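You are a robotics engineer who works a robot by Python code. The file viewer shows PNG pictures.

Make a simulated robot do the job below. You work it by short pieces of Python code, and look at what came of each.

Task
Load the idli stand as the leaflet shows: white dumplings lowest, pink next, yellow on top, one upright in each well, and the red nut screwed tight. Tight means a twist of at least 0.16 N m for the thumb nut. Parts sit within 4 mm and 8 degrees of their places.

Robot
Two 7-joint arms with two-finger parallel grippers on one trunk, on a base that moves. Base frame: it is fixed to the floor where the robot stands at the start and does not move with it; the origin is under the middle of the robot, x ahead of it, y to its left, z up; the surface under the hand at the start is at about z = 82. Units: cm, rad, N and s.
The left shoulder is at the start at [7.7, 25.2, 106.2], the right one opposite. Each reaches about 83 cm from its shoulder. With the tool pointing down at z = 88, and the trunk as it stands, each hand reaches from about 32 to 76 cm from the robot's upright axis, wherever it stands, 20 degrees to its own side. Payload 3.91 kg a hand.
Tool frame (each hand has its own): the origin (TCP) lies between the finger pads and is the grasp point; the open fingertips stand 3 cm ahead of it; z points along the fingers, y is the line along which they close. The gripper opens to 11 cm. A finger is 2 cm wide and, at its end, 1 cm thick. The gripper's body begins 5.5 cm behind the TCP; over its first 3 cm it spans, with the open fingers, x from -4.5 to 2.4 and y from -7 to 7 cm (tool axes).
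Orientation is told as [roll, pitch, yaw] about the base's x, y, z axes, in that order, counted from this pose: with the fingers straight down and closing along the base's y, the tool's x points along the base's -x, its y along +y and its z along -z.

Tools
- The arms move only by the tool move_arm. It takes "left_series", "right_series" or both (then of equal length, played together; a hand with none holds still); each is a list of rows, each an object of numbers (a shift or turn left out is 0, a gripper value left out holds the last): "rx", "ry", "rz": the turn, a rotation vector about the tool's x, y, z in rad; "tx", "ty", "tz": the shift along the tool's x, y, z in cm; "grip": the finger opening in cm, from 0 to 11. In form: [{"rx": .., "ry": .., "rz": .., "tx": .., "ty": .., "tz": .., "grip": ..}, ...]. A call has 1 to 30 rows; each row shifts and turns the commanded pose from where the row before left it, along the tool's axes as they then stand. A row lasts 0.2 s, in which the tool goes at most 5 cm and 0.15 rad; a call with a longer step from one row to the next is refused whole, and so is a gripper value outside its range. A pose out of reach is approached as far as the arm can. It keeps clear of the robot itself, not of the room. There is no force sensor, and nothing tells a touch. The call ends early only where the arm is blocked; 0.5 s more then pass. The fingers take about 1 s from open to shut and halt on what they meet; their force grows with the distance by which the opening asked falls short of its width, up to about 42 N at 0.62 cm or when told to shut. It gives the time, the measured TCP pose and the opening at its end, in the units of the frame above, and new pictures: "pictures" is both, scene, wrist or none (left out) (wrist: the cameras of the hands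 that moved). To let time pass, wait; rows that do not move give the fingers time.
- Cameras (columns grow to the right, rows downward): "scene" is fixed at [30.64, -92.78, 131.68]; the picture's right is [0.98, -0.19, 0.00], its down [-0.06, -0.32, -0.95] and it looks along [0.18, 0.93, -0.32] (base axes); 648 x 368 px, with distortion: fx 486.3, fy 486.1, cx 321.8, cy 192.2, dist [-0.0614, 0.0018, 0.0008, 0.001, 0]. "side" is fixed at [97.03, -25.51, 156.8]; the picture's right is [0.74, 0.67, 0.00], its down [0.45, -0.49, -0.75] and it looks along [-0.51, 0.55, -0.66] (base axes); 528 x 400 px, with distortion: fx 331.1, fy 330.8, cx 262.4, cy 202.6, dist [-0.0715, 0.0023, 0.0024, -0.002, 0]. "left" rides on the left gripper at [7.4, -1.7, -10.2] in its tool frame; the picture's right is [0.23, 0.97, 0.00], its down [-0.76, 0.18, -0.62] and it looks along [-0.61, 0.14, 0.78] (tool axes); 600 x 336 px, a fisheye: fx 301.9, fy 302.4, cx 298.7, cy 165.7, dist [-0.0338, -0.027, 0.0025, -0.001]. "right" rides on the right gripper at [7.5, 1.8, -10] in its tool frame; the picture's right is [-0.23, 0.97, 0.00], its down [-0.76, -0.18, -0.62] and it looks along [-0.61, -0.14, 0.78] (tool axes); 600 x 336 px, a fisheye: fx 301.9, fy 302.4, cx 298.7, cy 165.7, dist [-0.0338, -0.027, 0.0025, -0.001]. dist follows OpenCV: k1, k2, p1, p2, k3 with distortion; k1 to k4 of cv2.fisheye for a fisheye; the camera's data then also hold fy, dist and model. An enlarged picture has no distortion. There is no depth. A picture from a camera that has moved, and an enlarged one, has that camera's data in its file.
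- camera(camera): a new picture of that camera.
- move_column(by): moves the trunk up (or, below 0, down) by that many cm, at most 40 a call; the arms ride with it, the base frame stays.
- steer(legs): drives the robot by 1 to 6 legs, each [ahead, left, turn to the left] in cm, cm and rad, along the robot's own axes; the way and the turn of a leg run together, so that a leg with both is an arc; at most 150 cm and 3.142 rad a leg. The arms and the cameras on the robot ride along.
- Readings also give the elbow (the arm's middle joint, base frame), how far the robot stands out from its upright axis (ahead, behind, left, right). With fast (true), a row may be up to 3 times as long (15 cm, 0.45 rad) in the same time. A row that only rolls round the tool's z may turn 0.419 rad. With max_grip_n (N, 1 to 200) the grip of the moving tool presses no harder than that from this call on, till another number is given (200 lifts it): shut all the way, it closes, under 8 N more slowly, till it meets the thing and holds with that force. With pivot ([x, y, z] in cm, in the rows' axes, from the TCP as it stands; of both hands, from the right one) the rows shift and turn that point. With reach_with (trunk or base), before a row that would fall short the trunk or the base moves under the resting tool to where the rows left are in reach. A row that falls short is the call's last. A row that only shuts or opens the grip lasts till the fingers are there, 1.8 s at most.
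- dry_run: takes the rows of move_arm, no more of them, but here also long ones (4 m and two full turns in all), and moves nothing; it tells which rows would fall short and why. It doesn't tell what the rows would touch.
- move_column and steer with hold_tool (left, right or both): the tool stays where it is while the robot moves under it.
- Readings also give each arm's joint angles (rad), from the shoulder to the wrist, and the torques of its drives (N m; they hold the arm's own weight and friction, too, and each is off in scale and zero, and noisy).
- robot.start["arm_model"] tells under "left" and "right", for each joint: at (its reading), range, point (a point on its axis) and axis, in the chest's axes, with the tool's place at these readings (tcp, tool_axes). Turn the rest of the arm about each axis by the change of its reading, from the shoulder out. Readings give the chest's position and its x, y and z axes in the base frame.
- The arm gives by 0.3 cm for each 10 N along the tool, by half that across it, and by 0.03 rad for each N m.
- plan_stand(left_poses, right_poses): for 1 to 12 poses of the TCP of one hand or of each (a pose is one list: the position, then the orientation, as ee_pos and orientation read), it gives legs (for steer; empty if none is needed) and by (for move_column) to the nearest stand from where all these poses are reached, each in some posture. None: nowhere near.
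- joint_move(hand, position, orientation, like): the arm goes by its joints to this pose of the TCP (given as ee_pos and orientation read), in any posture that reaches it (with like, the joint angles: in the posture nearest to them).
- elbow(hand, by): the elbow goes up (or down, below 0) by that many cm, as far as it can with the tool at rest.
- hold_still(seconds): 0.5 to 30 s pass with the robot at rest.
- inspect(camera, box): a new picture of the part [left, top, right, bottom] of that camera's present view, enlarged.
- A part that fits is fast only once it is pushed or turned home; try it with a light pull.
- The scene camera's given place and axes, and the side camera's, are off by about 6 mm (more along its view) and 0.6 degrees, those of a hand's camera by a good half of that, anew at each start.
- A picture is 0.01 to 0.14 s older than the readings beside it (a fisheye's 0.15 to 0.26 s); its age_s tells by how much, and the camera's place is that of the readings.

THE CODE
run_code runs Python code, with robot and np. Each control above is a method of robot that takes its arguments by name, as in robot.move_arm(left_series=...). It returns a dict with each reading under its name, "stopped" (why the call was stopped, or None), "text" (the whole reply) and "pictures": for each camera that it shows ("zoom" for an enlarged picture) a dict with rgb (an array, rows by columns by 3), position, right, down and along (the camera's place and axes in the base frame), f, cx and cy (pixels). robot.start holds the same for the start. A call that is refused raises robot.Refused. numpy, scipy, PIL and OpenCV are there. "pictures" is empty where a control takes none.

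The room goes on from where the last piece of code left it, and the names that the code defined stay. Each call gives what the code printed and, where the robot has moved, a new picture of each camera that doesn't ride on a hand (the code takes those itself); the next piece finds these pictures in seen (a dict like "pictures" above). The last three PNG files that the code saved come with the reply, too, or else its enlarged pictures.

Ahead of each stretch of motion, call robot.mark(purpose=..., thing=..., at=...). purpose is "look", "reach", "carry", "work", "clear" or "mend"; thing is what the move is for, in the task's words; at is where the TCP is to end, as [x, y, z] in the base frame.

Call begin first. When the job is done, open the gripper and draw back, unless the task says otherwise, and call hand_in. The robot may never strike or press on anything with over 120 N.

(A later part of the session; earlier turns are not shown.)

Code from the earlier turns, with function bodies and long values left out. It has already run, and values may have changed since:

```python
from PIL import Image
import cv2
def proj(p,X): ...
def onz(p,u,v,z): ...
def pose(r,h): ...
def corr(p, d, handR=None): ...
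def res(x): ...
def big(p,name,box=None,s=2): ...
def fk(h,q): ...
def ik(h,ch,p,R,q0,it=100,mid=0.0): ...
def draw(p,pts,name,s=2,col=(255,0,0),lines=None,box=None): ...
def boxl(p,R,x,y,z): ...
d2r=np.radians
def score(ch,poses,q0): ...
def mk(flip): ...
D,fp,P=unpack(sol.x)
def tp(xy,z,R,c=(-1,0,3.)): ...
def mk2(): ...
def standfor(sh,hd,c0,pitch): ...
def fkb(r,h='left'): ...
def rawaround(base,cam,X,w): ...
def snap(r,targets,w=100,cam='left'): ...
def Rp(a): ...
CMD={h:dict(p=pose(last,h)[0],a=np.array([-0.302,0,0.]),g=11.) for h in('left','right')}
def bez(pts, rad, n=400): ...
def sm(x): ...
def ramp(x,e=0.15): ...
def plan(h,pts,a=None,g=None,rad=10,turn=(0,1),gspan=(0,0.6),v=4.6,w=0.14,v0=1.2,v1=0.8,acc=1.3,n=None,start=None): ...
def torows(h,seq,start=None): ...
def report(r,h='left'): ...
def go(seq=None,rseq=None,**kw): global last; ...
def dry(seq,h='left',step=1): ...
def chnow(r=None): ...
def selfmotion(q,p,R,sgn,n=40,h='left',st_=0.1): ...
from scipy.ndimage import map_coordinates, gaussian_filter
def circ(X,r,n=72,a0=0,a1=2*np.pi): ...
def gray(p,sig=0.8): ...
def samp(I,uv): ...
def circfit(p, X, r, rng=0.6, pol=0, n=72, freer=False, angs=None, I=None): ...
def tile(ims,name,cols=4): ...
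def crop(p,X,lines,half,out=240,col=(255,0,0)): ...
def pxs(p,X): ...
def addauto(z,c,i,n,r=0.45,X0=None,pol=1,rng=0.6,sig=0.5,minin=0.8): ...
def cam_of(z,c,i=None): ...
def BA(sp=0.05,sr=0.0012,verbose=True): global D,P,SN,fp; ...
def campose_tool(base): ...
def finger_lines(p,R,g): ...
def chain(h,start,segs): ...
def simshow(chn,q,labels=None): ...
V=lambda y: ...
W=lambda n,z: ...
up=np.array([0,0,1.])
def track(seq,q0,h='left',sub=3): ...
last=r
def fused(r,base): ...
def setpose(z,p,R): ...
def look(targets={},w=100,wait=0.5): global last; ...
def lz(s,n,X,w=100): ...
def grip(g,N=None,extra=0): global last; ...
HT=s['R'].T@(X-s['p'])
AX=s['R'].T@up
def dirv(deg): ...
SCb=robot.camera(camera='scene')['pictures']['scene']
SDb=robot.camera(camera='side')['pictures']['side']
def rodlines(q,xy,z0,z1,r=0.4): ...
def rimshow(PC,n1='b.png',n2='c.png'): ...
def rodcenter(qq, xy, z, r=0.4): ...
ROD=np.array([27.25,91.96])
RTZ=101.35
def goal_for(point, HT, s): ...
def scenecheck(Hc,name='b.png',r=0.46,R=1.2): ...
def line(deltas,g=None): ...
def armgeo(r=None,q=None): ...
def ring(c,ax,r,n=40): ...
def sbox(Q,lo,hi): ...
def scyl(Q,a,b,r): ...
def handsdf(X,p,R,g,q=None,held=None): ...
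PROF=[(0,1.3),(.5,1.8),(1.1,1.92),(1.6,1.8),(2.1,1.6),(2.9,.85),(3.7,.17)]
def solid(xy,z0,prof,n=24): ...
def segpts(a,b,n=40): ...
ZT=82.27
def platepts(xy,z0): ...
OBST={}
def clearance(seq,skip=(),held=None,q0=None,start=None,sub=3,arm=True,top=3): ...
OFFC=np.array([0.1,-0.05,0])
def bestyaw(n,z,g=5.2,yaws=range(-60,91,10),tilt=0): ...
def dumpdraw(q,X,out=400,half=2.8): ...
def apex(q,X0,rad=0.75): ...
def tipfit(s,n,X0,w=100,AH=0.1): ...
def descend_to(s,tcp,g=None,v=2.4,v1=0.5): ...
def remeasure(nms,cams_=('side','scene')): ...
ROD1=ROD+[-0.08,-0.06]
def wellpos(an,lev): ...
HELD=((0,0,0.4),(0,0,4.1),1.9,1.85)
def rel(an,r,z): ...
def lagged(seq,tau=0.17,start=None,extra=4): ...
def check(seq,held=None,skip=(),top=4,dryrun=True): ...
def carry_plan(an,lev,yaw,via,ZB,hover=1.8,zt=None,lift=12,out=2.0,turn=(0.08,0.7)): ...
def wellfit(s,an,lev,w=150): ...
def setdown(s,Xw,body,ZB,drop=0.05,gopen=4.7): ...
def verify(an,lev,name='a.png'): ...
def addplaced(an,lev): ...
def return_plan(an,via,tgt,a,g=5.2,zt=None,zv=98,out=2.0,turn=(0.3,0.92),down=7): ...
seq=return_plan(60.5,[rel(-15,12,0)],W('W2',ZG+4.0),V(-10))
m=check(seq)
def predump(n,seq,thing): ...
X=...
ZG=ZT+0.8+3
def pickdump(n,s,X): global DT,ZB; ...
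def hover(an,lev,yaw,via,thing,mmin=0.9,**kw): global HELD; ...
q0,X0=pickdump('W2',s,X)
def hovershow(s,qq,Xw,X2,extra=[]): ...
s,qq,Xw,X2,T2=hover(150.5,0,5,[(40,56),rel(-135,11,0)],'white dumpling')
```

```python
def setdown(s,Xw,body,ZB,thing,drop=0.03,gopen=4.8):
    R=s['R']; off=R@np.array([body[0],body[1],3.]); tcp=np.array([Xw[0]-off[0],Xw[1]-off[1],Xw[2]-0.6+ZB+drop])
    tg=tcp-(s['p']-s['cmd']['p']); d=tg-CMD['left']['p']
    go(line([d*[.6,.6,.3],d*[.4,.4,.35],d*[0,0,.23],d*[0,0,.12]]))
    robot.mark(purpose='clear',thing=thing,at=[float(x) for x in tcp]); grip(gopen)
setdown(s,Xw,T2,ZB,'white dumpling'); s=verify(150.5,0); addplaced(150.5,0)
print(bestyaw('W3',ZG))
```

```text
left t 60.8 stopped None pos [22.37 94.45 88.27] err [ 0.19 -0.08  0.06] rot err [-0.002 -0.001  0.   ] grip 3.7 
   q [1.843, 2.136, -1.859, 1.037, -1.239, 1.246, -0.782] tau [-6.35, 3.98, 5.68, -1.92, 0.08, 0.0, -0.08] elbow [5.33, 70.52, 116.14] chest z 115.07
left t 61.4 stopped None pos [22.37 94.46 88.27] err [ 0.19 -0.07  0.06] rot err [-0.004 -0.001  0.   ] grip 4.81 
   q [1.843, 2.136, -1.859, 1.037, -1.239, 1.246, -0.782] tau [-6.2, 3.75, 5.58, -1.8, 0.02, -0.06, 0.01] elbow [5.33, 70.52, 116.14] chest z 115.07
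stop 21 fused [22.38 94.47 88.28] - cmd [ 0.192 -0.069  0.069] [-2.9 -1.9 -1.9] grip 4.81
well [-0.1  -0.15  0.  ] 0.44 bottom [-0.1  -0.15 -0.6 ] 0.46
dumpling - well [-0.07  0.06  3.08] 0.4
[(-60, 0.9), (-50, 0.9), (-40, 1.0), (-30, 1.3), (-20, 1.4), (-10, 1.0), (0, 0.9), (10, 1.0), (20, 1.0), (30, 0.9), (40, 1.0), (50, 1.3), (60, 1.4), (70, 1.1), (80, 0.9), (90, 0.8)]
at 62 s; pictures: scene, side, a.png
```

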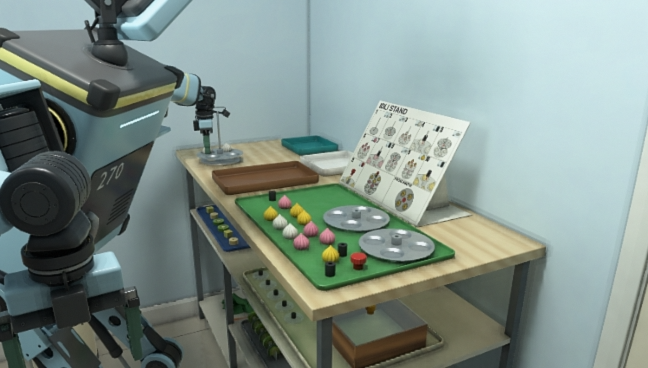

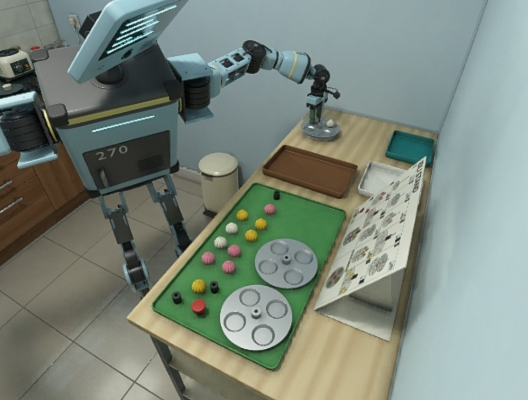

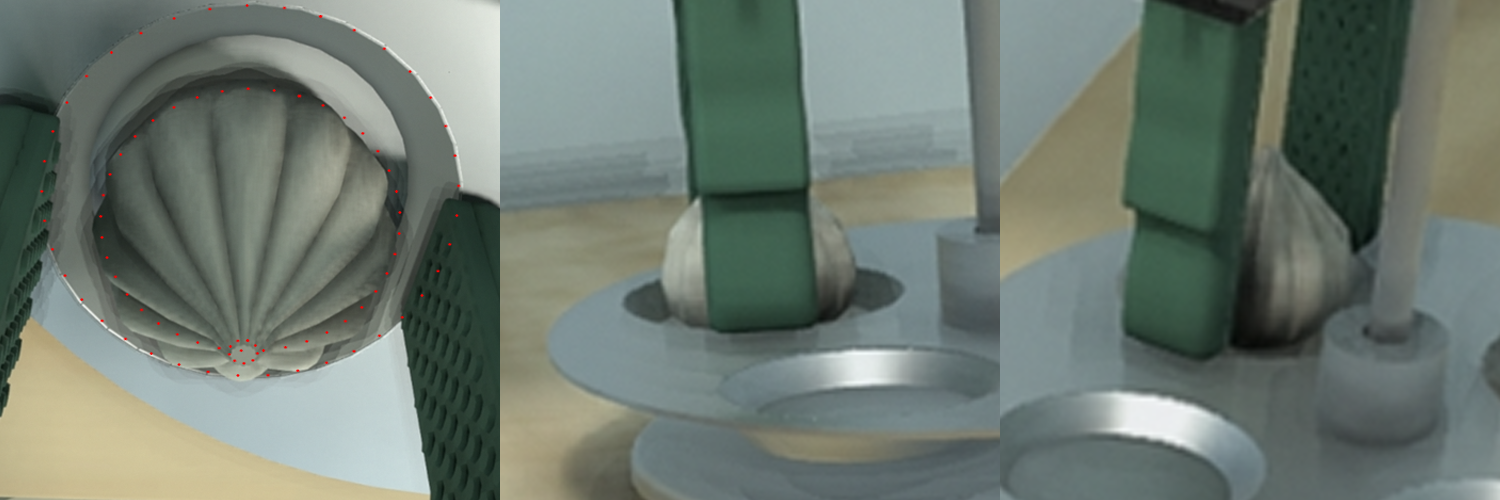

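```python
ROD1=ROD1+[-0.08,-0.09]
def wellyaw(an,lev,yaws,g=4.8):
    X=np.concatenate([OBST[k] for k in OBST if k[0]!='L']); out=[]
    for y in yaws:
        out.append((y,round(float(min(min(d.min() for d in handsdf(X,wellpos(an,lev)+[0,0,3.25+h],Rp(V(y)),g).values()) for h in(0,2,4,6,8))),2)))
    return out
print(wellyaw(-119.5,0,list(range(10,35,4))+list(range(80,105,5)))); print(wellyaw(-29.5,0,range(0,25,3)))
seq=return_plan(150.5,[rel(-135,11,0),(41,56)],W('W3',ZG+4.0),V(-20)); m=check(seq)
if m>0.3:
    s,q,X,sc=predump('W3',seq,'white dumpling'); tile([dumpdraw(q,X,400),cv2.resize(s['base']['rgb'],(714,400))[:,157:557]],'a.png',2)
```

```text
[(10, 0.82), (14, 1.11), (18, 1.38), (22, 1.18), (26, 0.82), (30, 0.46), (34, 0.07), (80, 1.72), (85, 1.72), (90, 1.72), (95, 1.72), (100, 1.5)]
[(0, 0.57), (3, 0.8), (6, 1.03), (9, 1.25), (12, 1.07), (15, 0.87), (18, 0.66), (21, 0.44), (24, 0.21)]
0 25 q [ 1.42  0.77 -1.02  2.16 -1.89  1.88  1.18] el [ 38.  51. 101.] lowest [ 38.  51. 101.] margin 0.06 J6 err 0.00
   clear: tip-d0_150 0.47 @0, finger-d0_150 1.56 @0, wrist-rod 1.70 @0, body-rod 1.96 @0
   clear: tip-d0_150 0.43 @0, finger-d0_150 1.39 @0, wrist-rod 1.69 @0, body-rod 1.95 @0
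   every row is in reach
left t 67.3 stopped None pos [42.4  21.71 90.13] err [-0.18 -0.13  0.06] rot err [ 0.003  0.001 -0.003] grip 5.22 
   q [1.62, 0.826, -1.258, 2.162, -1.798, 1.726, 1.229] tau [14.59, 2.16, 6.79, 1.94, -0.02, -0.14, -0.08] elbow [39.53, 52.23, 105.02] chest z 115.1
stop 22 fused [42.46 21.7  90.16] - cmd [-0.124 -0.141  0.091] [ 1.9  0.9 -1.5] grip 5.22
W3 [-0.15 -0.04  0.  ] 0.42
at 68 s; pictures: scene, side, a.png
```

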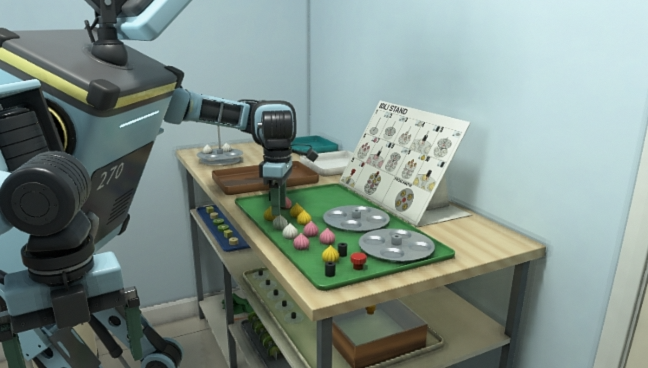

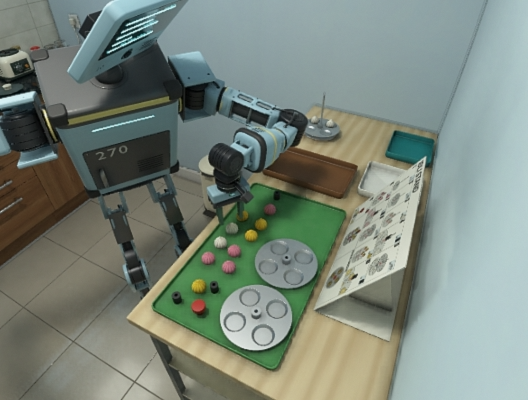

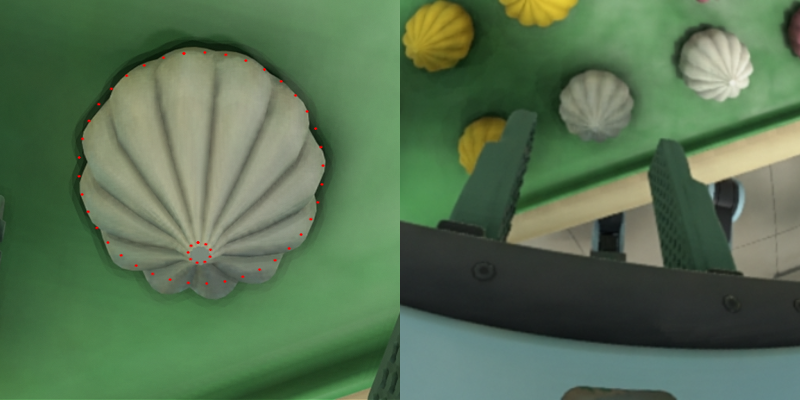

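```python
OBST['rod']=solid(ROD1,0,[(z,.45) for z in np.linspace(84,RTZ,45)],12)
q0,X0=pickdump('W3',s,X)
s,qq,Xw,X2,T2=hover(-119.5,0,88,[(41,54)],'white dumpling',turn=(0.08,0.8))
hovershow(s,qq,Xw,X2,[dumpdraw(q0,X0,400)])
```

```text
left t 68.8 stopped None pos [42.59 21.74 86.1 ] err [-0.05 -0.09  0.12] rot err [ 0.003  0.001 -0.003] grip 5.22 
   q [1.548, 0.826, -1.302, 2.131, -1.895, 1.662, 1.201] tau [13.73, 1.94, 6.4, 2.5, -0.06, -0.13, -0.06] elbow [39.03, 52.41, 103.32] chest z 115.1
left t 70.6 stopped None pos [42.58 21.74 86.07] err [-0.06 -0.09  0.09] rot err [ 0.003  0.001 -0.003] grip 3.81 
   q [1.546, 0.826, -1.302, 2.131, -1.895, 1.66, 1.201] tau [14.35, 2.09, 6.52, 2.81, 0.01, -0.03, -0.01] elbow [39.03, 52.41, 103.32] chest z 115.1
stop 23 fused [42.55 21.72 86.07] - cmd [-0.084 -0.115  0.093] [ 2.1  0.9 -0.8] grip 3.81
tip in tool [ 0.01 -0.06  0.18] moved [0.05 0.01 0.  ] score 0.41 TCP above base 3.8
0 25 q [ 1.83  2.29 -1.74  1.47 -1.4   1.27  0.99] el [  1.  69. 118.] lowest [ 39.  52. 104.] margin 0.17 J2 err 0.00
   clear: held-L1 1.20 @24, wrist-rod 1.76 @24, tip-Y1 1.87 @0, tip-L1 2.00 @24
   clear: held-L1 1.21 @28, wrist-rod 1.76 @28, tip-Y1 1.87 @0, tip-L1 2.01 @28
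   every row is in reach
left t 76.0 stopped None pos [24.24 86.95 89.9 ] err [ 0.06  0.05 -0.03] rot err [-0.003  0.    -0.004] grip 3.81 
   q [1.852, 2.293, -1.742, 1.478, -1.419, 1.283, 0.986] tau [-6.29, 2.84, 7.46, -0.69, -0.07, -0.07, 0.01] elbow [0.3, 69.13, 117.48] chest z 115.17
stop 24 fused [24.27 86.89 89.94] - cmd [ 0.09  -0.012  0.005] [-2.2 -0.6 -4.2] grip 3.81
well [ 0.12 -0.05  0.  ] 0.49 bottom [ 0.13 -0.03 -0.6 ] 0.49
tip in tool [-0.04 -0.05  0.18] 0.46
at 77 s; pictures: scene, side, a.png
```

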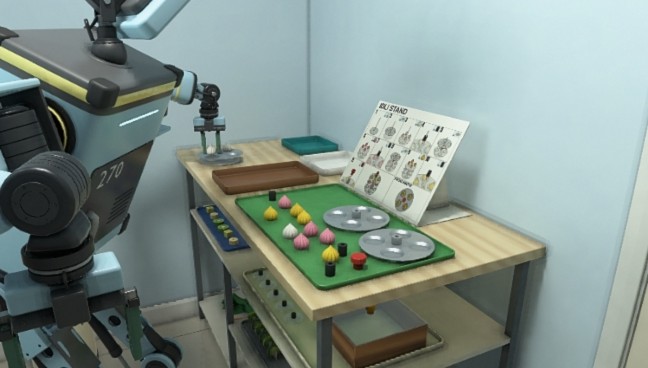

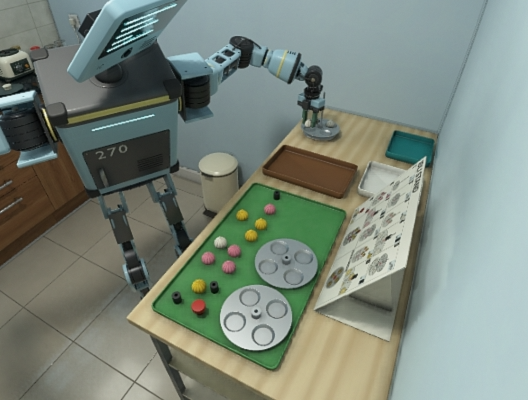

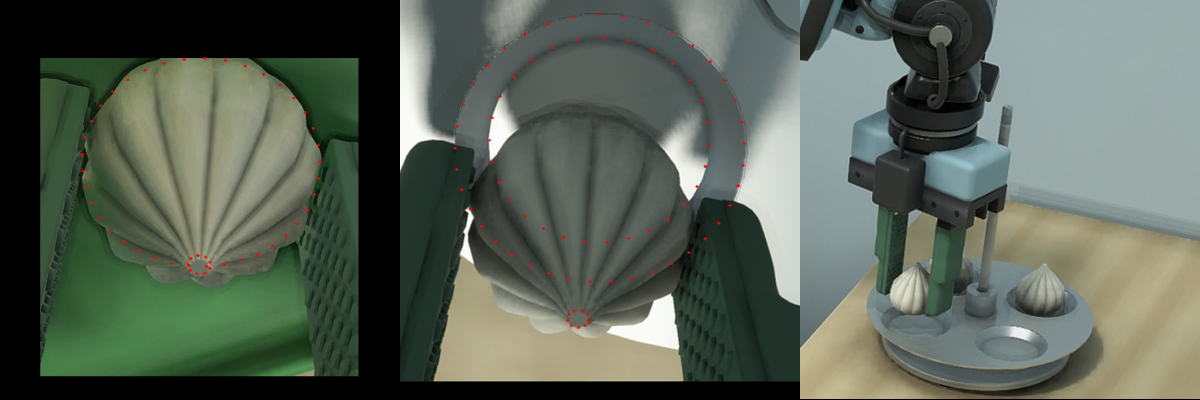

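```python
setdown(s,Xw,T2,ZB,'white dumpling'); s=verify(-119.5,0); addplaced(-119.5,0)
print(bestyaw('W4',ZG))
```

```text
left t 77.7 stopped None pos [24.52 87.13 88.22] err [0.01 0.01 0.06] rot err [-0.001  0.    -0.004] grip 3.81 
   q [1.869, 2.265, -1.794, 1.449, -1.419, 1.244, 0.979] tau [-5.68, 2.89, 7.06, -0.5, -0.01, -0.05, 0.01] elbow [1.31, 69.53, 116.71] chest z 115.17
left t 78.3 stopped None pos [24.52 87.12 88.22] err [0.01 0.   0.06] rot err [-0.001  0.    -0.004] grip 4.8 
   q [1.869, 2.265, -1.794, 1.449, -1.419, 1.244, 0.979] tau [-6.11, 2.78, 7.07, -0.93, -0.01, -0.04, -0.03] elbow [1.31, 69.53, 116.71] chest z 115.17
stop 25 fused [24.58 87.16 88.21] - cmd [0.065 0.042 0.049] [-1.2 -0.3 -5.2] grip 4.8
well [ 0.08 -0.11  0.  ] 0.4 bottom [ 0.08 -0.07 -0.6 ] 0.49
dumpling - well [0.04 0.06 3.08] 0.33
[(-60, -0.0), (-50, 0.3), (-40, 0.8), (-30, 1.1), (-20, 1.4), (-10, 1.1), (0, 0.9), (10, 1.0), (20, 1.0), (30, 0.9), (40, 1.0), (50, 0.9), (60, 0.3), (70, -0.0), (80, -0.1), (90, -0.2)]
at 79 s; pictures: scene, side, a.png
```

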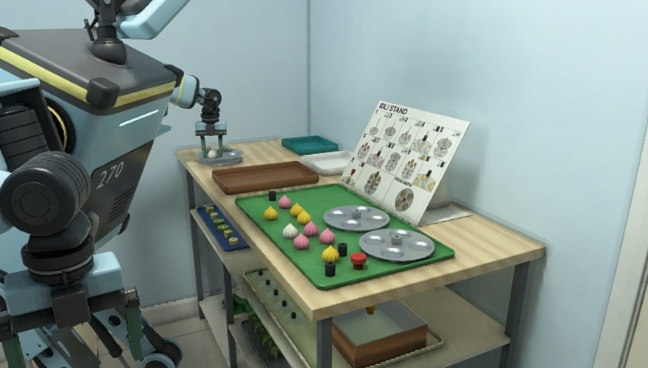

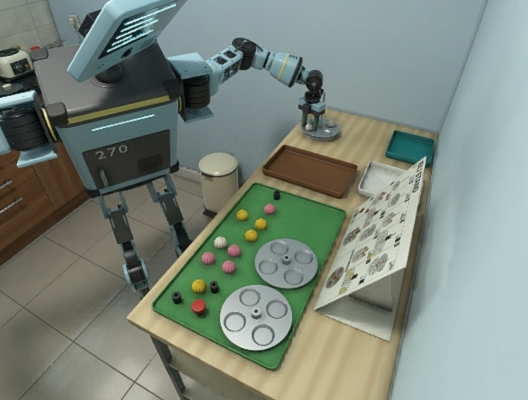

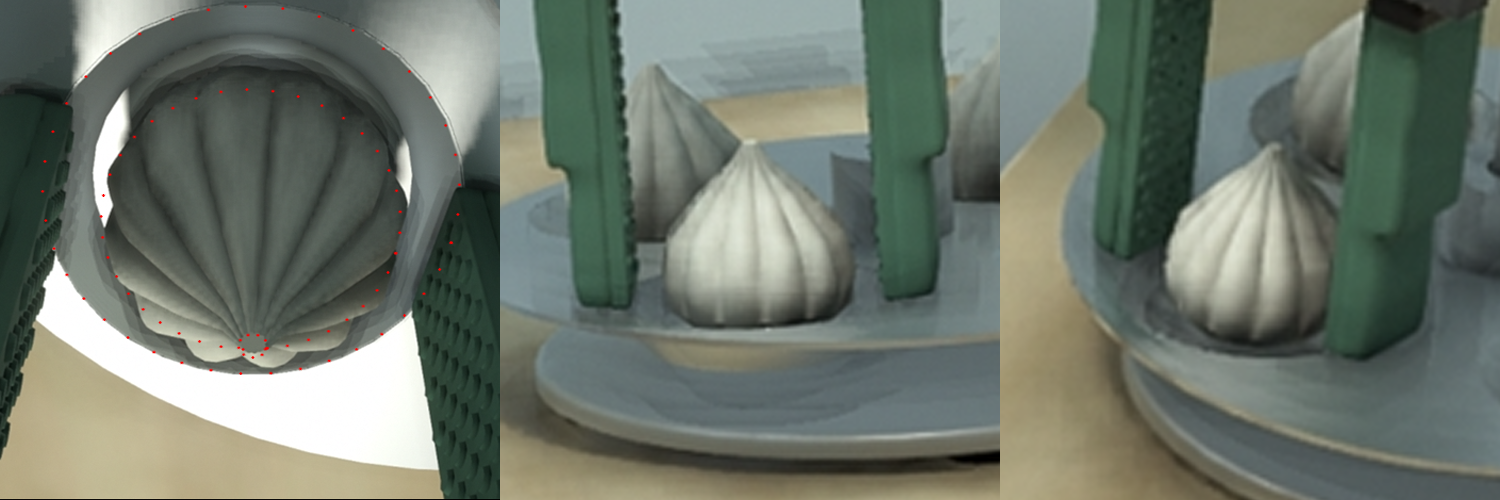

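```python
seq=return_plan(-119.5,[(41,54)],W('W4',ZG+4.0),V(-18),turn=(0.22,0.92)); m=check(seq)
if m>0.3:
    s,q,X,sc=predump('W4',seq,'white dumpling'); tile([dumpdraw(q,X,400),cv2.resize(s['base']['rgb'],(714,400))[:,157:557]],'a.png',2)
```

```text
0 25 q [ 1.65  0.63 -1.28  1.98 -1.83  1.74  1.28] el [ 42.  46. 105.] lowest [ 42.  46. 105.] margin 0.17 J2 err 0.00
   clear: tip-d0_-119 0.34 @0, wrist-rod 1.44 @0, finger-d0_-119 1.47 @0, body-rod 2.00 @0
   clear: tip-d0_-119 0.31 @0, finger-d0_-119 1.29 @0, wrist-rod 1.43 @0, body-rod 1.99 @0
   every row is in reach
left t 84.3 stopped None pos [44.17 15.32 90.14] err [-0.17 -0.12  0.07] rot err [ 0.002  0.002 -0.   ] grip 5.15 
   q [1.714, 0.635, -1.346, 1.983, -1.791, 1.703, 1.293] tau [16.18, 0.69, 7.0, 2.46, -0.07, -0.16, -0.05] elbow [42.46, 45.64, 105.68] chest z 114.92
stop 26 fused [44.18 15.36 90.11] - cmd [-0.16  -0.078  0.039] [ 2.1  1.2 -0. ] grip 5.15
W4 [-0.04  0.03  0.  ] 0.42
at 85 s; pictures: scene, side, a.png
```

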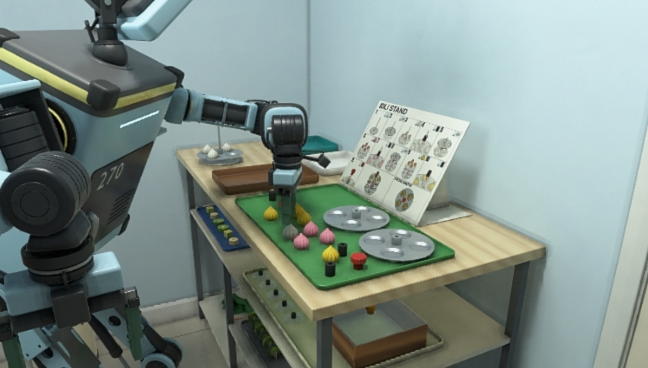

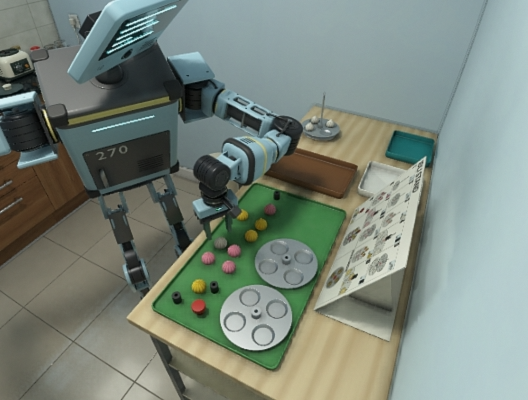

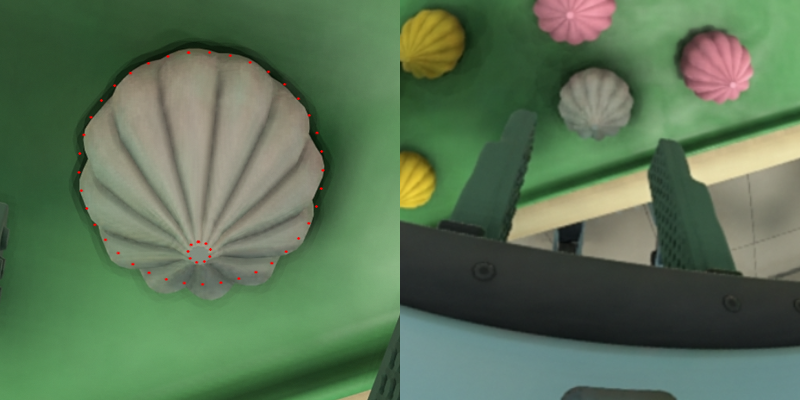

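```python
q0,X0=pickdump('W4',s,X)
s,qq,Xw,X2,T2=hover(-29.5,0,10,[(42,56)],'white dumpling')
hovershow(s,qq,Xw,X2,[dumpdraw(q0,X0,400)])
```

```text
left t 85.7 stopped None pos [44.37 15.38 86.2 ] err [-0.18 -0.06  0.17] rot err [0.002 0.002 0.002] grip 5.15 
   q [1.651, 0.634, -1.386, 1.948, -1.869, 1.641, 1.264] tau [15.92, -0.12, 6.69, 2.76, -0.07, -0.17, 0.02] elbow [41.76, 45.85, 103.94] chest z 114.92
left t 87.1 stopped None pos [44.34 15.36 86.17] err [-0.21 -0.08  0.14] rot err [0.002 0.002 0.002] grip 3.8 
   q [1.649, 0.634, -1.386, 1.948, -1.871, 1.641, 1.264] tau [16.61, 0.56, 7.18, 2.51, 0.03, -0.08, -0.01] elbow [41.68, 45.97, 103.87] chest z 114.92
stop 27 fused [44.42 15.37 86.12] - cmd [-0.128 -0.068  0.092] [1.9 1.9 0.7] grip 3.8
tip in tool [-0.06 -0.05  0.23] moved [-0.03  0.01  0.  ] score 0.41 TCP above base 3.85
0 25 q [ 1.83  2.06 -1.7   1.23 -1.38  1.31 -0.38] el [  8.  71. 116.] lowest [ 42.  46. 104.] margin 0.20 J6 err 0.00
   clear: held-L1 1.20 @24, held-P2 1.29 @0, box-rod 1.34 @24, body-rod 1.56 @24
   clear: held-L1 1.21 @28, held-P2 1.29 @1, box-rod 1.34 @28, body-rod 1.56 @28
   every row is in reach
left t 92.5 stopped None pos [32.02 88.88 89.88] err [ 0.07 -0.17 -0.1 ] rot err [-0.     0.002 -0.002] grip 3.8 
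   q [1.805, 2.054, -1.693, 1.229, -1.358, 1.304, -0.386] tau [-2.58, 4.75, 6.76, -1.09, -0.04, -0.09, 0.06] elbow [8.53, 70.99, 116.31] chest z 114.9
stop 28 fused [32.09 88.96 89.98] - cmd [ 0.137 -0.098 -0.007] [ 1.1  1.2 -2.4] grip 3.8
well [0.04 0.03 0.  ] 0.49 bottom [ 0.04  0.04 -0.6 ] 0.56
tip in tool [-0.06 -0.06  0.23] 0.46
at 93 s; pictures: scene, side, a.png
```

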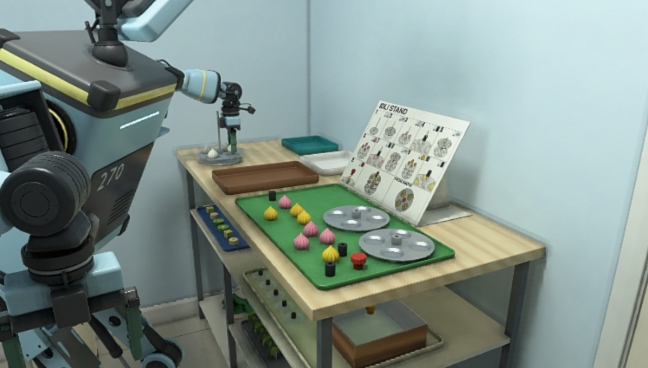

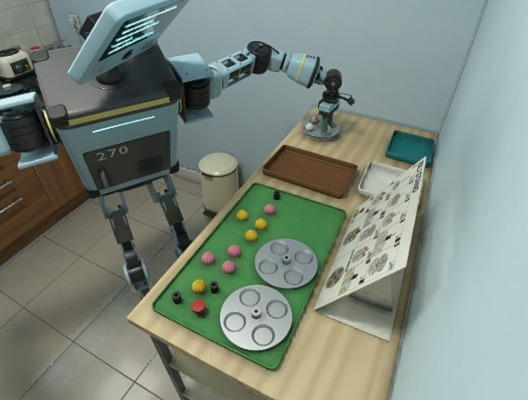

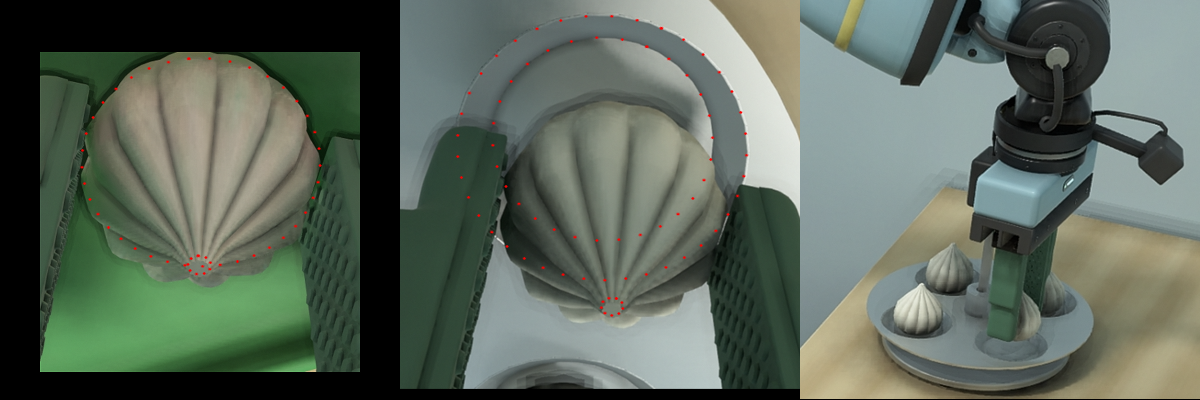

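```python
setdown(s,Xw,T2,ZB,'white dumpling'); s=verify(-29.5,0); addplaced(-29.5,0)
def scanpick(n,zc,tilt,yaws,g=3.4):
    X=np.concatenate([OBST[k] for k in OBST if k!=n]); out=[]
    for y in yaws:
        R=Rp([d2r(y),d2r(tilt),-np.pi]); p=tp(P[n],zc,R)
        c=min(d.min() for d in handsdf(X,p,R,g).values()); q,ep,er,el=ik('left',chnow(),p,R,[1.5,1.2,-1.3,2,-2,1,0.5],it=60,mid=0.1)
        out.append((y,round(float(c),1),q.round(1).tolist(),round(ep,1)))
    for o in out: print(o)
scanpick('K1',ZT+0.9,37,range(-90,21,15))
```

```text
left t 94.1 stopped None pos [31.77 89.28 88.23] err [0.01 0.05 0.01] rot err [-0.     0.002 -0.002] grip 3.8 
   q [1.861, 2.042, -1.77, 1.208, -1.37, 1.274, -0.394] tau [-2.98, 2.33, 5.93, -1.02, 0.1, -0.05, -0.01] elbow [8.5, 70.64, 115.48] chest z 115.0
left t 94.7 stopped None pos [31.79 89.26 88.22] err [ 0.03  0.03 -0.  ] rot err [-0.     0.002 -0.002] grip 4.79 
   q [1.861, 2.042, -1.768, 1.21, -1.37, 1.274, -0.394] tau [-2.48, 3.52, 6.45, -1.47, 0.03, -0.07, -0.02] elbow [8.5, 70.64, 115.48] chest z 115.0
stop 29 fused [31.84 89.14 88.26] - cmd [ 0.081 -0.095  0.044] [ 1.   1.  -1.6] grip 4.79
well [-0.02 -0.    0.  ] 0.48 bottom [-0.03  0.   -0.6 ] 0.55
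dumpling - well [-0.13  0.03  3.08] 0.44
(-90, 1.3, [1.3, 1.7, -1.3, 2.0, -1.0, 0.8, -1.4], np.float64(0.0))
(-75, 1.8, [1.2, 1.8, -1.4, 2.1, -1.1, 0.6, -1.1], np.float64(0.0))
(-60, 1.4, [1.1, 1.9, -1.3, 2.3, -1.4, 0.3, -0.6], np.float64(0.0))
(-45, 1.0, [1.3, 1.9, -1.5, 2.4, -2.1, 0.4, 0.3], np.float64(0.0))
(-30, 0.5, [1.5, 1.8, -1.7, 2.5, -2.5, 0.6, 0.9], np.float64(0.0))
(-15, 0.2, [1.4, 1.8, -1.6, 2.5, -2.8, 0.8, 1.3], np.float64(0.9))
(0, -0.0, [1.2, 1.7, -1.4, 2.5, -2.8, 1.1, 1.6], np.float64(2.8))
(15, -0.1, [1.1, 1.5, -1.3, 2.5, -2.8, 1.4, 1.8], np.float64(2.9))
at 95 s; pictures: scene, side, a.png
```

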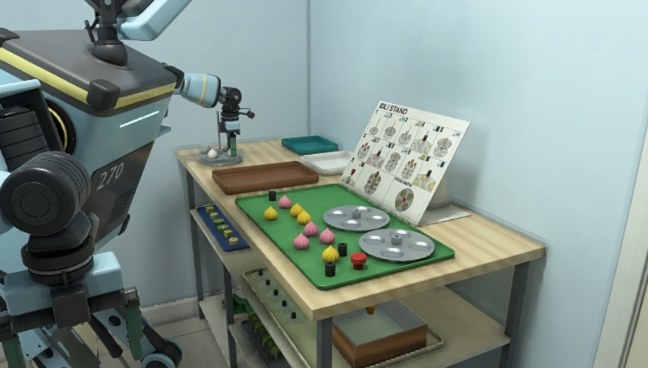

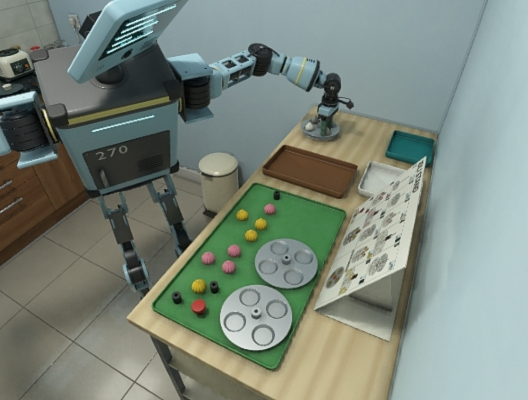

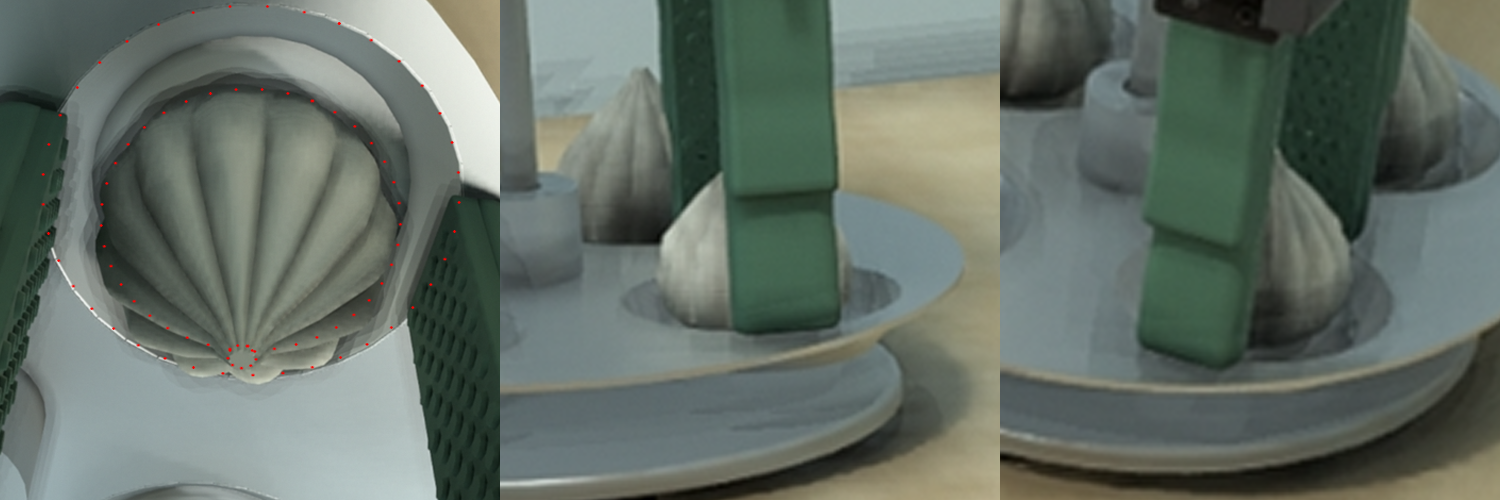

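```python
aK=np.array([d2r(-70),d2r(37),-np.pi]); gK=tp(P['K1'],ZT+0.9,Rp(aK))
seq=return_plan(-29.5,[(42,72)],gK+4.5*up,aK,g=4.0,turn=(0.2,0.9),down=6); m=check(seq)
q1=track(seq+[dict(p=gK,a=aK,g=4)],last['left_joint angles'])[-1][0]
aKR=np.array([d2r(78),d2r(37),-np.pi]); topK=tp(ROD,RTZ+0.9+0.7,Rp(aKR))
c=chain('left',dict(p=gK,a=aK,g=0),[dict(pts=[gK+[1,0,10],np.array([50,64,topK[2]+1.5]),topK+[0,0,1.5],topK],a=aKR,rad=[10,14,(4,1.5)],turn=(.05,.9)),dict(pts=[topK-15.3*up])])
simshow(c,q1)
if m>0.25:
    robot.mark(purpose='reach',thing='first spacer',at=[float(x) for x in gK]); go(seq); s=look()
    qq=lz(s,'K1',P['K1']); X,rr,e,inl=circfit(qq,P['K1'],0.46,pol=1,freer=True); print(X-P['K1'],rr,inl)
    tile([crop(qq,X,[circ(X,rr,16),circ(X,1.1,30)],2.5*pxs(qq,X),400),cv2.resize(s['base']['rgb'],(714,400))[:,157:557]],'a.png',2)
    z=rawaround(SDb,'side',np.array([*ROD,90]),88); big(z,'b.png')
```

```text
0 20 q [ 1.99  1.9  -1.83  2.24 -1.29  0.82 -0.79] el [ 13.  71. 114.] lowest [  9.  71. 113.] margin 0.27 J4 err 0.00
   clear: tip-d0_-29 0.51 @0, box-rod 1.15 @0, body-rod 1.42 @0, wrist-rod 1.52 @0
   clear: tip-d0_-29 0.47 @0, box-rod 1.14 @0, body-rod 1.41 @0, finger-d0_-29 1.42 @0
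   every row is in reach
0 25 q [ 1.94  2.41 -1.36  1.78 -2.03  1.38  1.06] el [ -3.  67. 117.] lowest [ 14.  71. 114.] margin 0.15 J2 err 0.00
1 6 q [ 2.1   2.4  -1.82  1.77 -2.28  1.11  1.25] el [ -3.  68. 112.] lowest [ -3.  68. 112.] margin 0.14 J2 err 0.00
left t 99.6 stopped None pos [42.32 43.91 90.71] err [-0.   -0.24  0.04] rot err [-0.003 -0.001 -0.003] grip 3.95 
   q [1.983, 1.897, -1.829, 2.238, -1.288, 0.812, -0.794] tau [2.8, 0.64, 6.6, 1.71, 0.35, -0.43, -0.01] elbow [13.28, 70.87, 113.77] chest z 115.04
stop 30 fused [42.25 44.02 90.68] - cmd [-0.072 -0.129  0.016] [-3.3  0.3 -3.6] grip 3.95
[-0.007 -0.089  0.   ] 0.4624362479143883 1.0
at 100 s; pictures: scene, side, a.png, b.png
```

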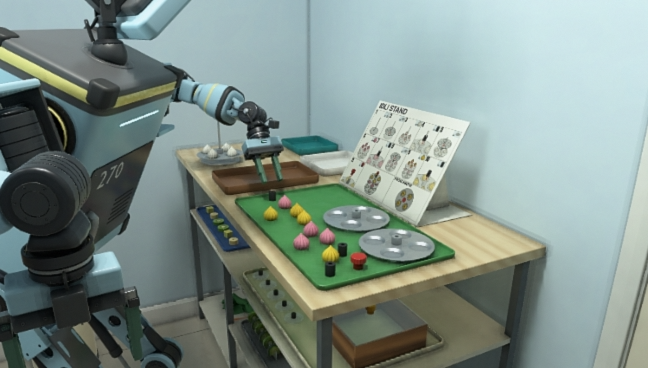

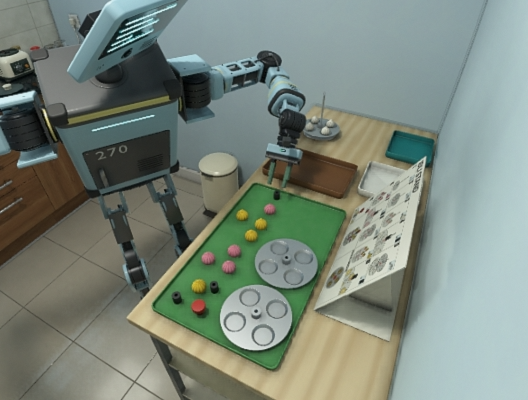

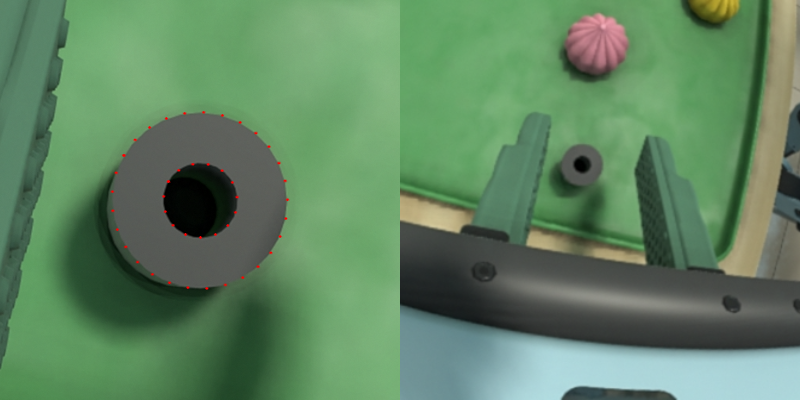

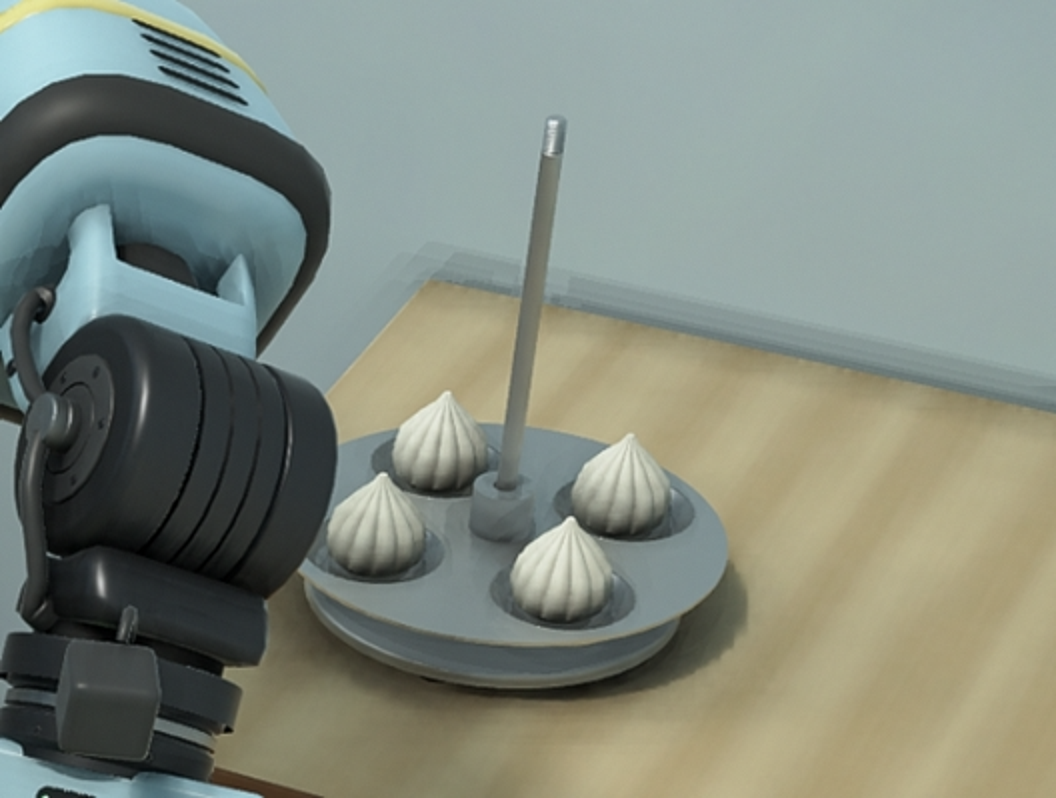

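```python
def pickring(n,s,X,zc,N,gmid,c=(-0.85,-0.06,3.)):
    global HT,AX
    R=s['R']; tcp=np.array([X[0],X[1],0])-R@np.array(c); tcp[2]=zc-(R@np.array([-1,0,3.]))[2]
    descend_to(s,tcp,g=gmid)
    ez=pose(last,'left')[0][2]-CMD['left']['p'][2]-(s['p']-s['cmd']['p'])[2]
    if ez>0.25: raise RuntimeError('stopped high %.2f'%ez)
    grip(0,N); s2=look(wait=0); q=lz(s2,'H',X,100); X2,rr,e,inl=circfit(q,X,0.463,pol=1,freer=True)
    HT=s2['R'].T@(X2-s2['p']); AX=s2['R'].T@up; print('hole in tool',HT,'moved',(X2-X).round(2),round(rr,3),inl); OBST.pop(n,None)
    return crop(q,X2,[circ(X2,rr,16),circ(X2,1.1,30)],2*pxs(q,X2),400)
def ringhover(a,L,via,thing,zfin,rad=1.1,gap=0.7,lift=10,turn=(.05,.88),side=None):
    global HELD
    R=Rp(a); HELD=(HT,HT-L*AX,rad,1.1); top=np.array([*RODT,RTZ+L+gap])-R@HT-OFFC; p0=CMD['left']['p']
    pts=[p0+[0,0,lift]]+[np.array([v[0],v[1],top[2]+1.5]) for v in via]+[top+[0,0,1.5],top]
    seq=plan('left',pts,a=a,rad=[(lift-2,12)]+[14]*len(via)+[(4,1.5)],turn=turn,v=4.4,v0=0.6,v1=0.4,acc=0.9)
    m=check(seq,HELD,skip=['tray'])
    if m<0.5: raise RuntimeError('clearance')
    robot.mark(purpose='carry',thing=thing,at=[float(x) for x in np.array([*RODT,zfin+L])-R@HT]); go(seq); return ringlook(L)
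def ringlook(L,R_=1.1,extra=[]):
    s=look(); Hc=s['p']+s['R']@HT; qh=lz(s,'H',Hc,80); X,rr,e,inl=circfit(qh,Hc,0.463,rng=.15,freer=True)
    print('hole',Hc.round(2),'off',(Hc[:2]-RODT).round(2),'gap',round(Hc[2]-L-RTZ,2),'axis',s['R']@AX,'slip',(X-Hc).round(3),round(rr,3),inl)
    z=rawaround(SCb,'scene',Hc-[0,0,3],100); a=corr(z,D['scene']); z=rawaround(SDb,'side',Hc-[0,0,2],88); b=corr(z,D['side'])
    Hb=Hc-L*s['R']@AX
    tile([crop(qh,Hc,[circ(Hc,.463,16),circ(Hb,.463,16),circ([*RODT,RTZ],.295,12)],0.9*pxs(qh,Hc),500)]+[crop(c,Hc-[0,0,2.2],[circ(Hc,R_,16),circ(Hb,R_,16)],3.5*pxs(c,Hc),500) for c in(a,b)],'a.png',3)
    s['qh'],s['qa'],s['qb'],s['Hc']=qh,a,b,Hc; return s
RODT=ROD+[-0.08,-0.03]
im=pickring('K1',s,X,ZT+0.9,15,3.2); Image.fromarray(im).save('b.png')
s=ringhover(aKR,2.6,[(50,64)],'first spacer',86.73)
```

```text
left t 101.9 stopped None pos [42.34 44.26 86.07] err [-0.05  0.02 -0.08] rot err [-0.004  0.003 -0.003] grip 3.32 
   q [1.93, 1.845, -1.922, 2.189, -1.304, 0.679, -0.855] tau [3.26, 1.24, 6.36, 1.99, 0.26, -0.42, 0.01] elbow [14.97, 70.53, 113.59] chest z 114.78
left t 103.3 stopped None pos [42.33 44.26 86.08] err [-0.06  0.02 -0.07] rot err [-0.004  0.003 -0.003] grip 2.07 
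   q [1.93, 1.845, -1.922, 2.19, -1.304, 0.679, -0.855] tau [3.43, 1.23, 6.54, 1.95, 0.3, -0.45, -0.02] elbow [14.97, 70.53, 113.59] chest z 114.78
stop 31 fused [42.31 44.12 86.15] - cmd [-0.084 -0.121 -0.003] [-5.1  3.8 -3.5] grip 2.07
hole in tool [ 0.022 -0.058  1.714] moved [-0.04  0.08  0.  ] 0.464 1.0
0 27 q [ 1.91  2.42 -1.35  1.78 -2.01  1.35  1.07] el [ -3.  67. 118.] lowest [ 14.  71. 114.] margin 0.14 J2 err 0.00
   clear: held-rod 0.70 @26, tip-rod 1.74 @26, finger-rod 3.60 @26, box-brown 3.89 @0
   clear: held-rod 0.70 @30, tip-rod 1.75 @30, finger-rod 3.60 @30, box-brown 3.73 @0
   every row is in reach
left t 109.0 stopped None pos [ 26.78  91.04 106.06] err [-0.13  0.1   0.05] rot err [-0.002 -0.    -0.004] grip 2.06 
   q [1.923, 2.423, -1.358, 1.784, -2.019, 1.36, 1.063] tau [-6.4, 1.0, 7.81, -0.03, -0.56, -0.43, 0.02] elbow [-3.77, 67.1, 117.36] chest z 114.91
stop 32 fused [ 26.91  90.9  106.04] - cmd [-0.001 -0.046  0.036] [ 0.5 -1.8 -4.1] grip 2.06
hole [ 27.08  91.93 104.69] off [-0.09  0.  ] gap 0.74 axis [0.004 0.002 1.   ] slip [-0.002 -0.012  0.   ] 0.466 0.8333333333333334
at 110 s; pictures: scene, side, b.png, a.png
```

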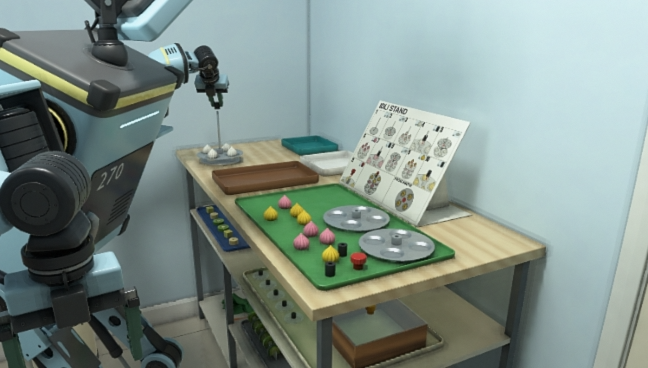

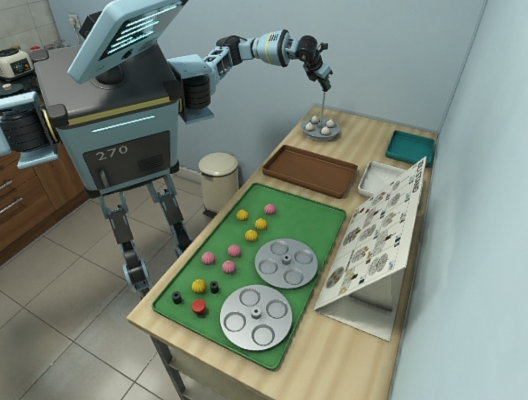

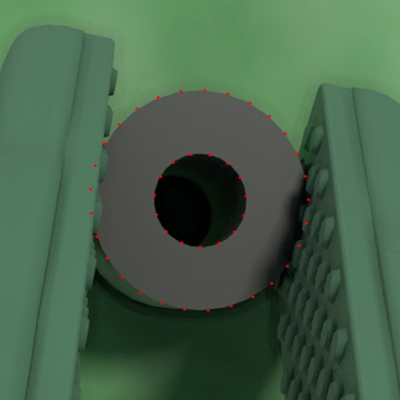

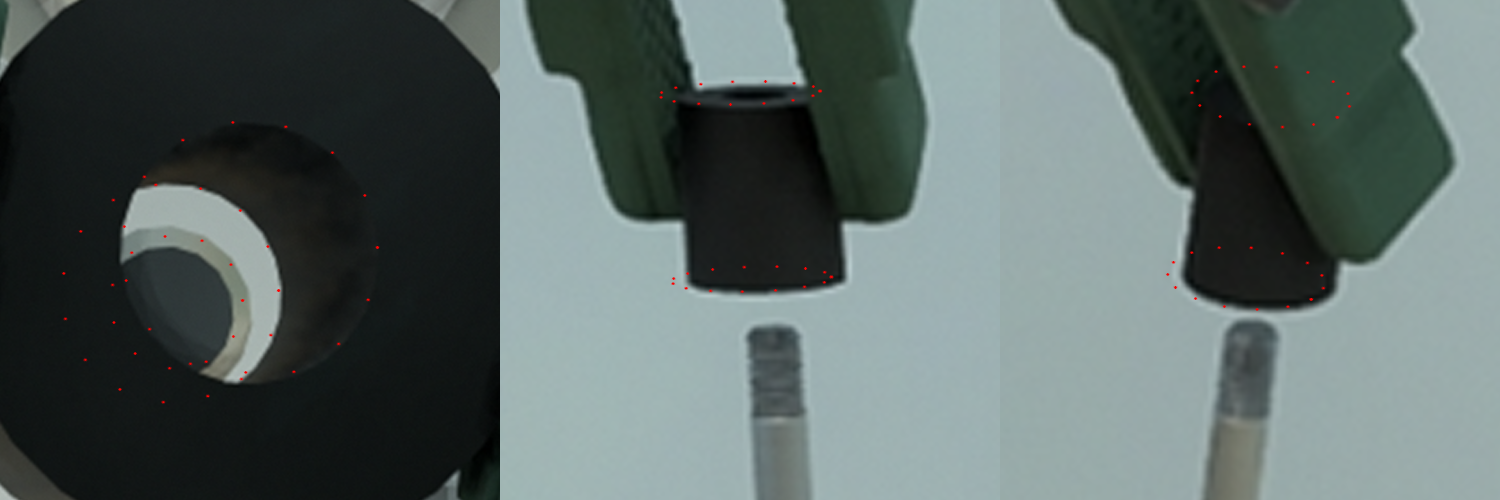

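```python
def rodthru(s,L):
    qh,Hc=s['qh'],s['Hc']; Hb=Hc-L*s['R']@AX; X=np.array([*RODT,RTZ]); t=np.linspace(0,2*np.pi,120,endpoint=False)
    def vis(X,r):
        uv=proj(qh,X+r*np.stack([np.cos(t),np.sin(t),0*t],1)); ok=np.ones(len(t),bool)
        for C in(Hc,Hb): ok&=np.array([np.hypot(*(onz(qh,u,v,C[2])-C)[:2])<0.42 for u,v in uv])
        return t[ok]
    I=gaussian_filter(np.log(qh['rgb'].astype(float).mean(2)+10),0.8)*60; best=None
    # joint search on the flat (r .295) and the outline (r .39, 0.13 lower)
    for dx in np.arange(-.2,.201,.0125):
        for dy in np.arange(-.2,.201,.0125):
            sc=0
            for r,dz in((.295,0),(.385,-.12)):
                C=X+[dx,dy,dz]; U=np.stack([np.cos(t),np.sin(t),0*t],1); pts=C+r*U; ok=np.ones(len(t),bool); o=qh['position']
                for K in(Hc,Hb): Y=o+(pts-o)*((K[2]-o[2])/(pts[:,2]-o[2]))[:,None]; ok&=np.linalg.norm((Y-K)[:,:2],axis=1)<0.43
                if ok.sum()>3: sc+=np.sqrt(np.abs(samp(I,proj(qh,C+(r+.012)*U[ok]))-samp(I,proj(qh,C+(r-.012)*U[ok])))).sum()/max(ok.sum(),30)
            if best is None or sc>best[0]: best=(sc,X+[dx,dy,0])
    X=best[1]; print('rod',X.round(3),'rod - hole bottom',(X-Hb)[:2].round(3),'score',round(best[0],1))
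    return X,(X-Hb)[:2],crop(qh,Hc,[circ(Hc,.463,16),circ(X,.295,24),circ(X-[0,0,.12],.385,24)],0.7*pxs(qh,Hc),500)
Xr,dxy,im=rodthru(s,2.6); Image.fromarray(im).save('a.png')
```

```text
rod [ 27.132  91.88  101.35 ] rod - hole bottom [ 0.068 -0.049] score 9.4
at 110 s; pictures: a.png
```

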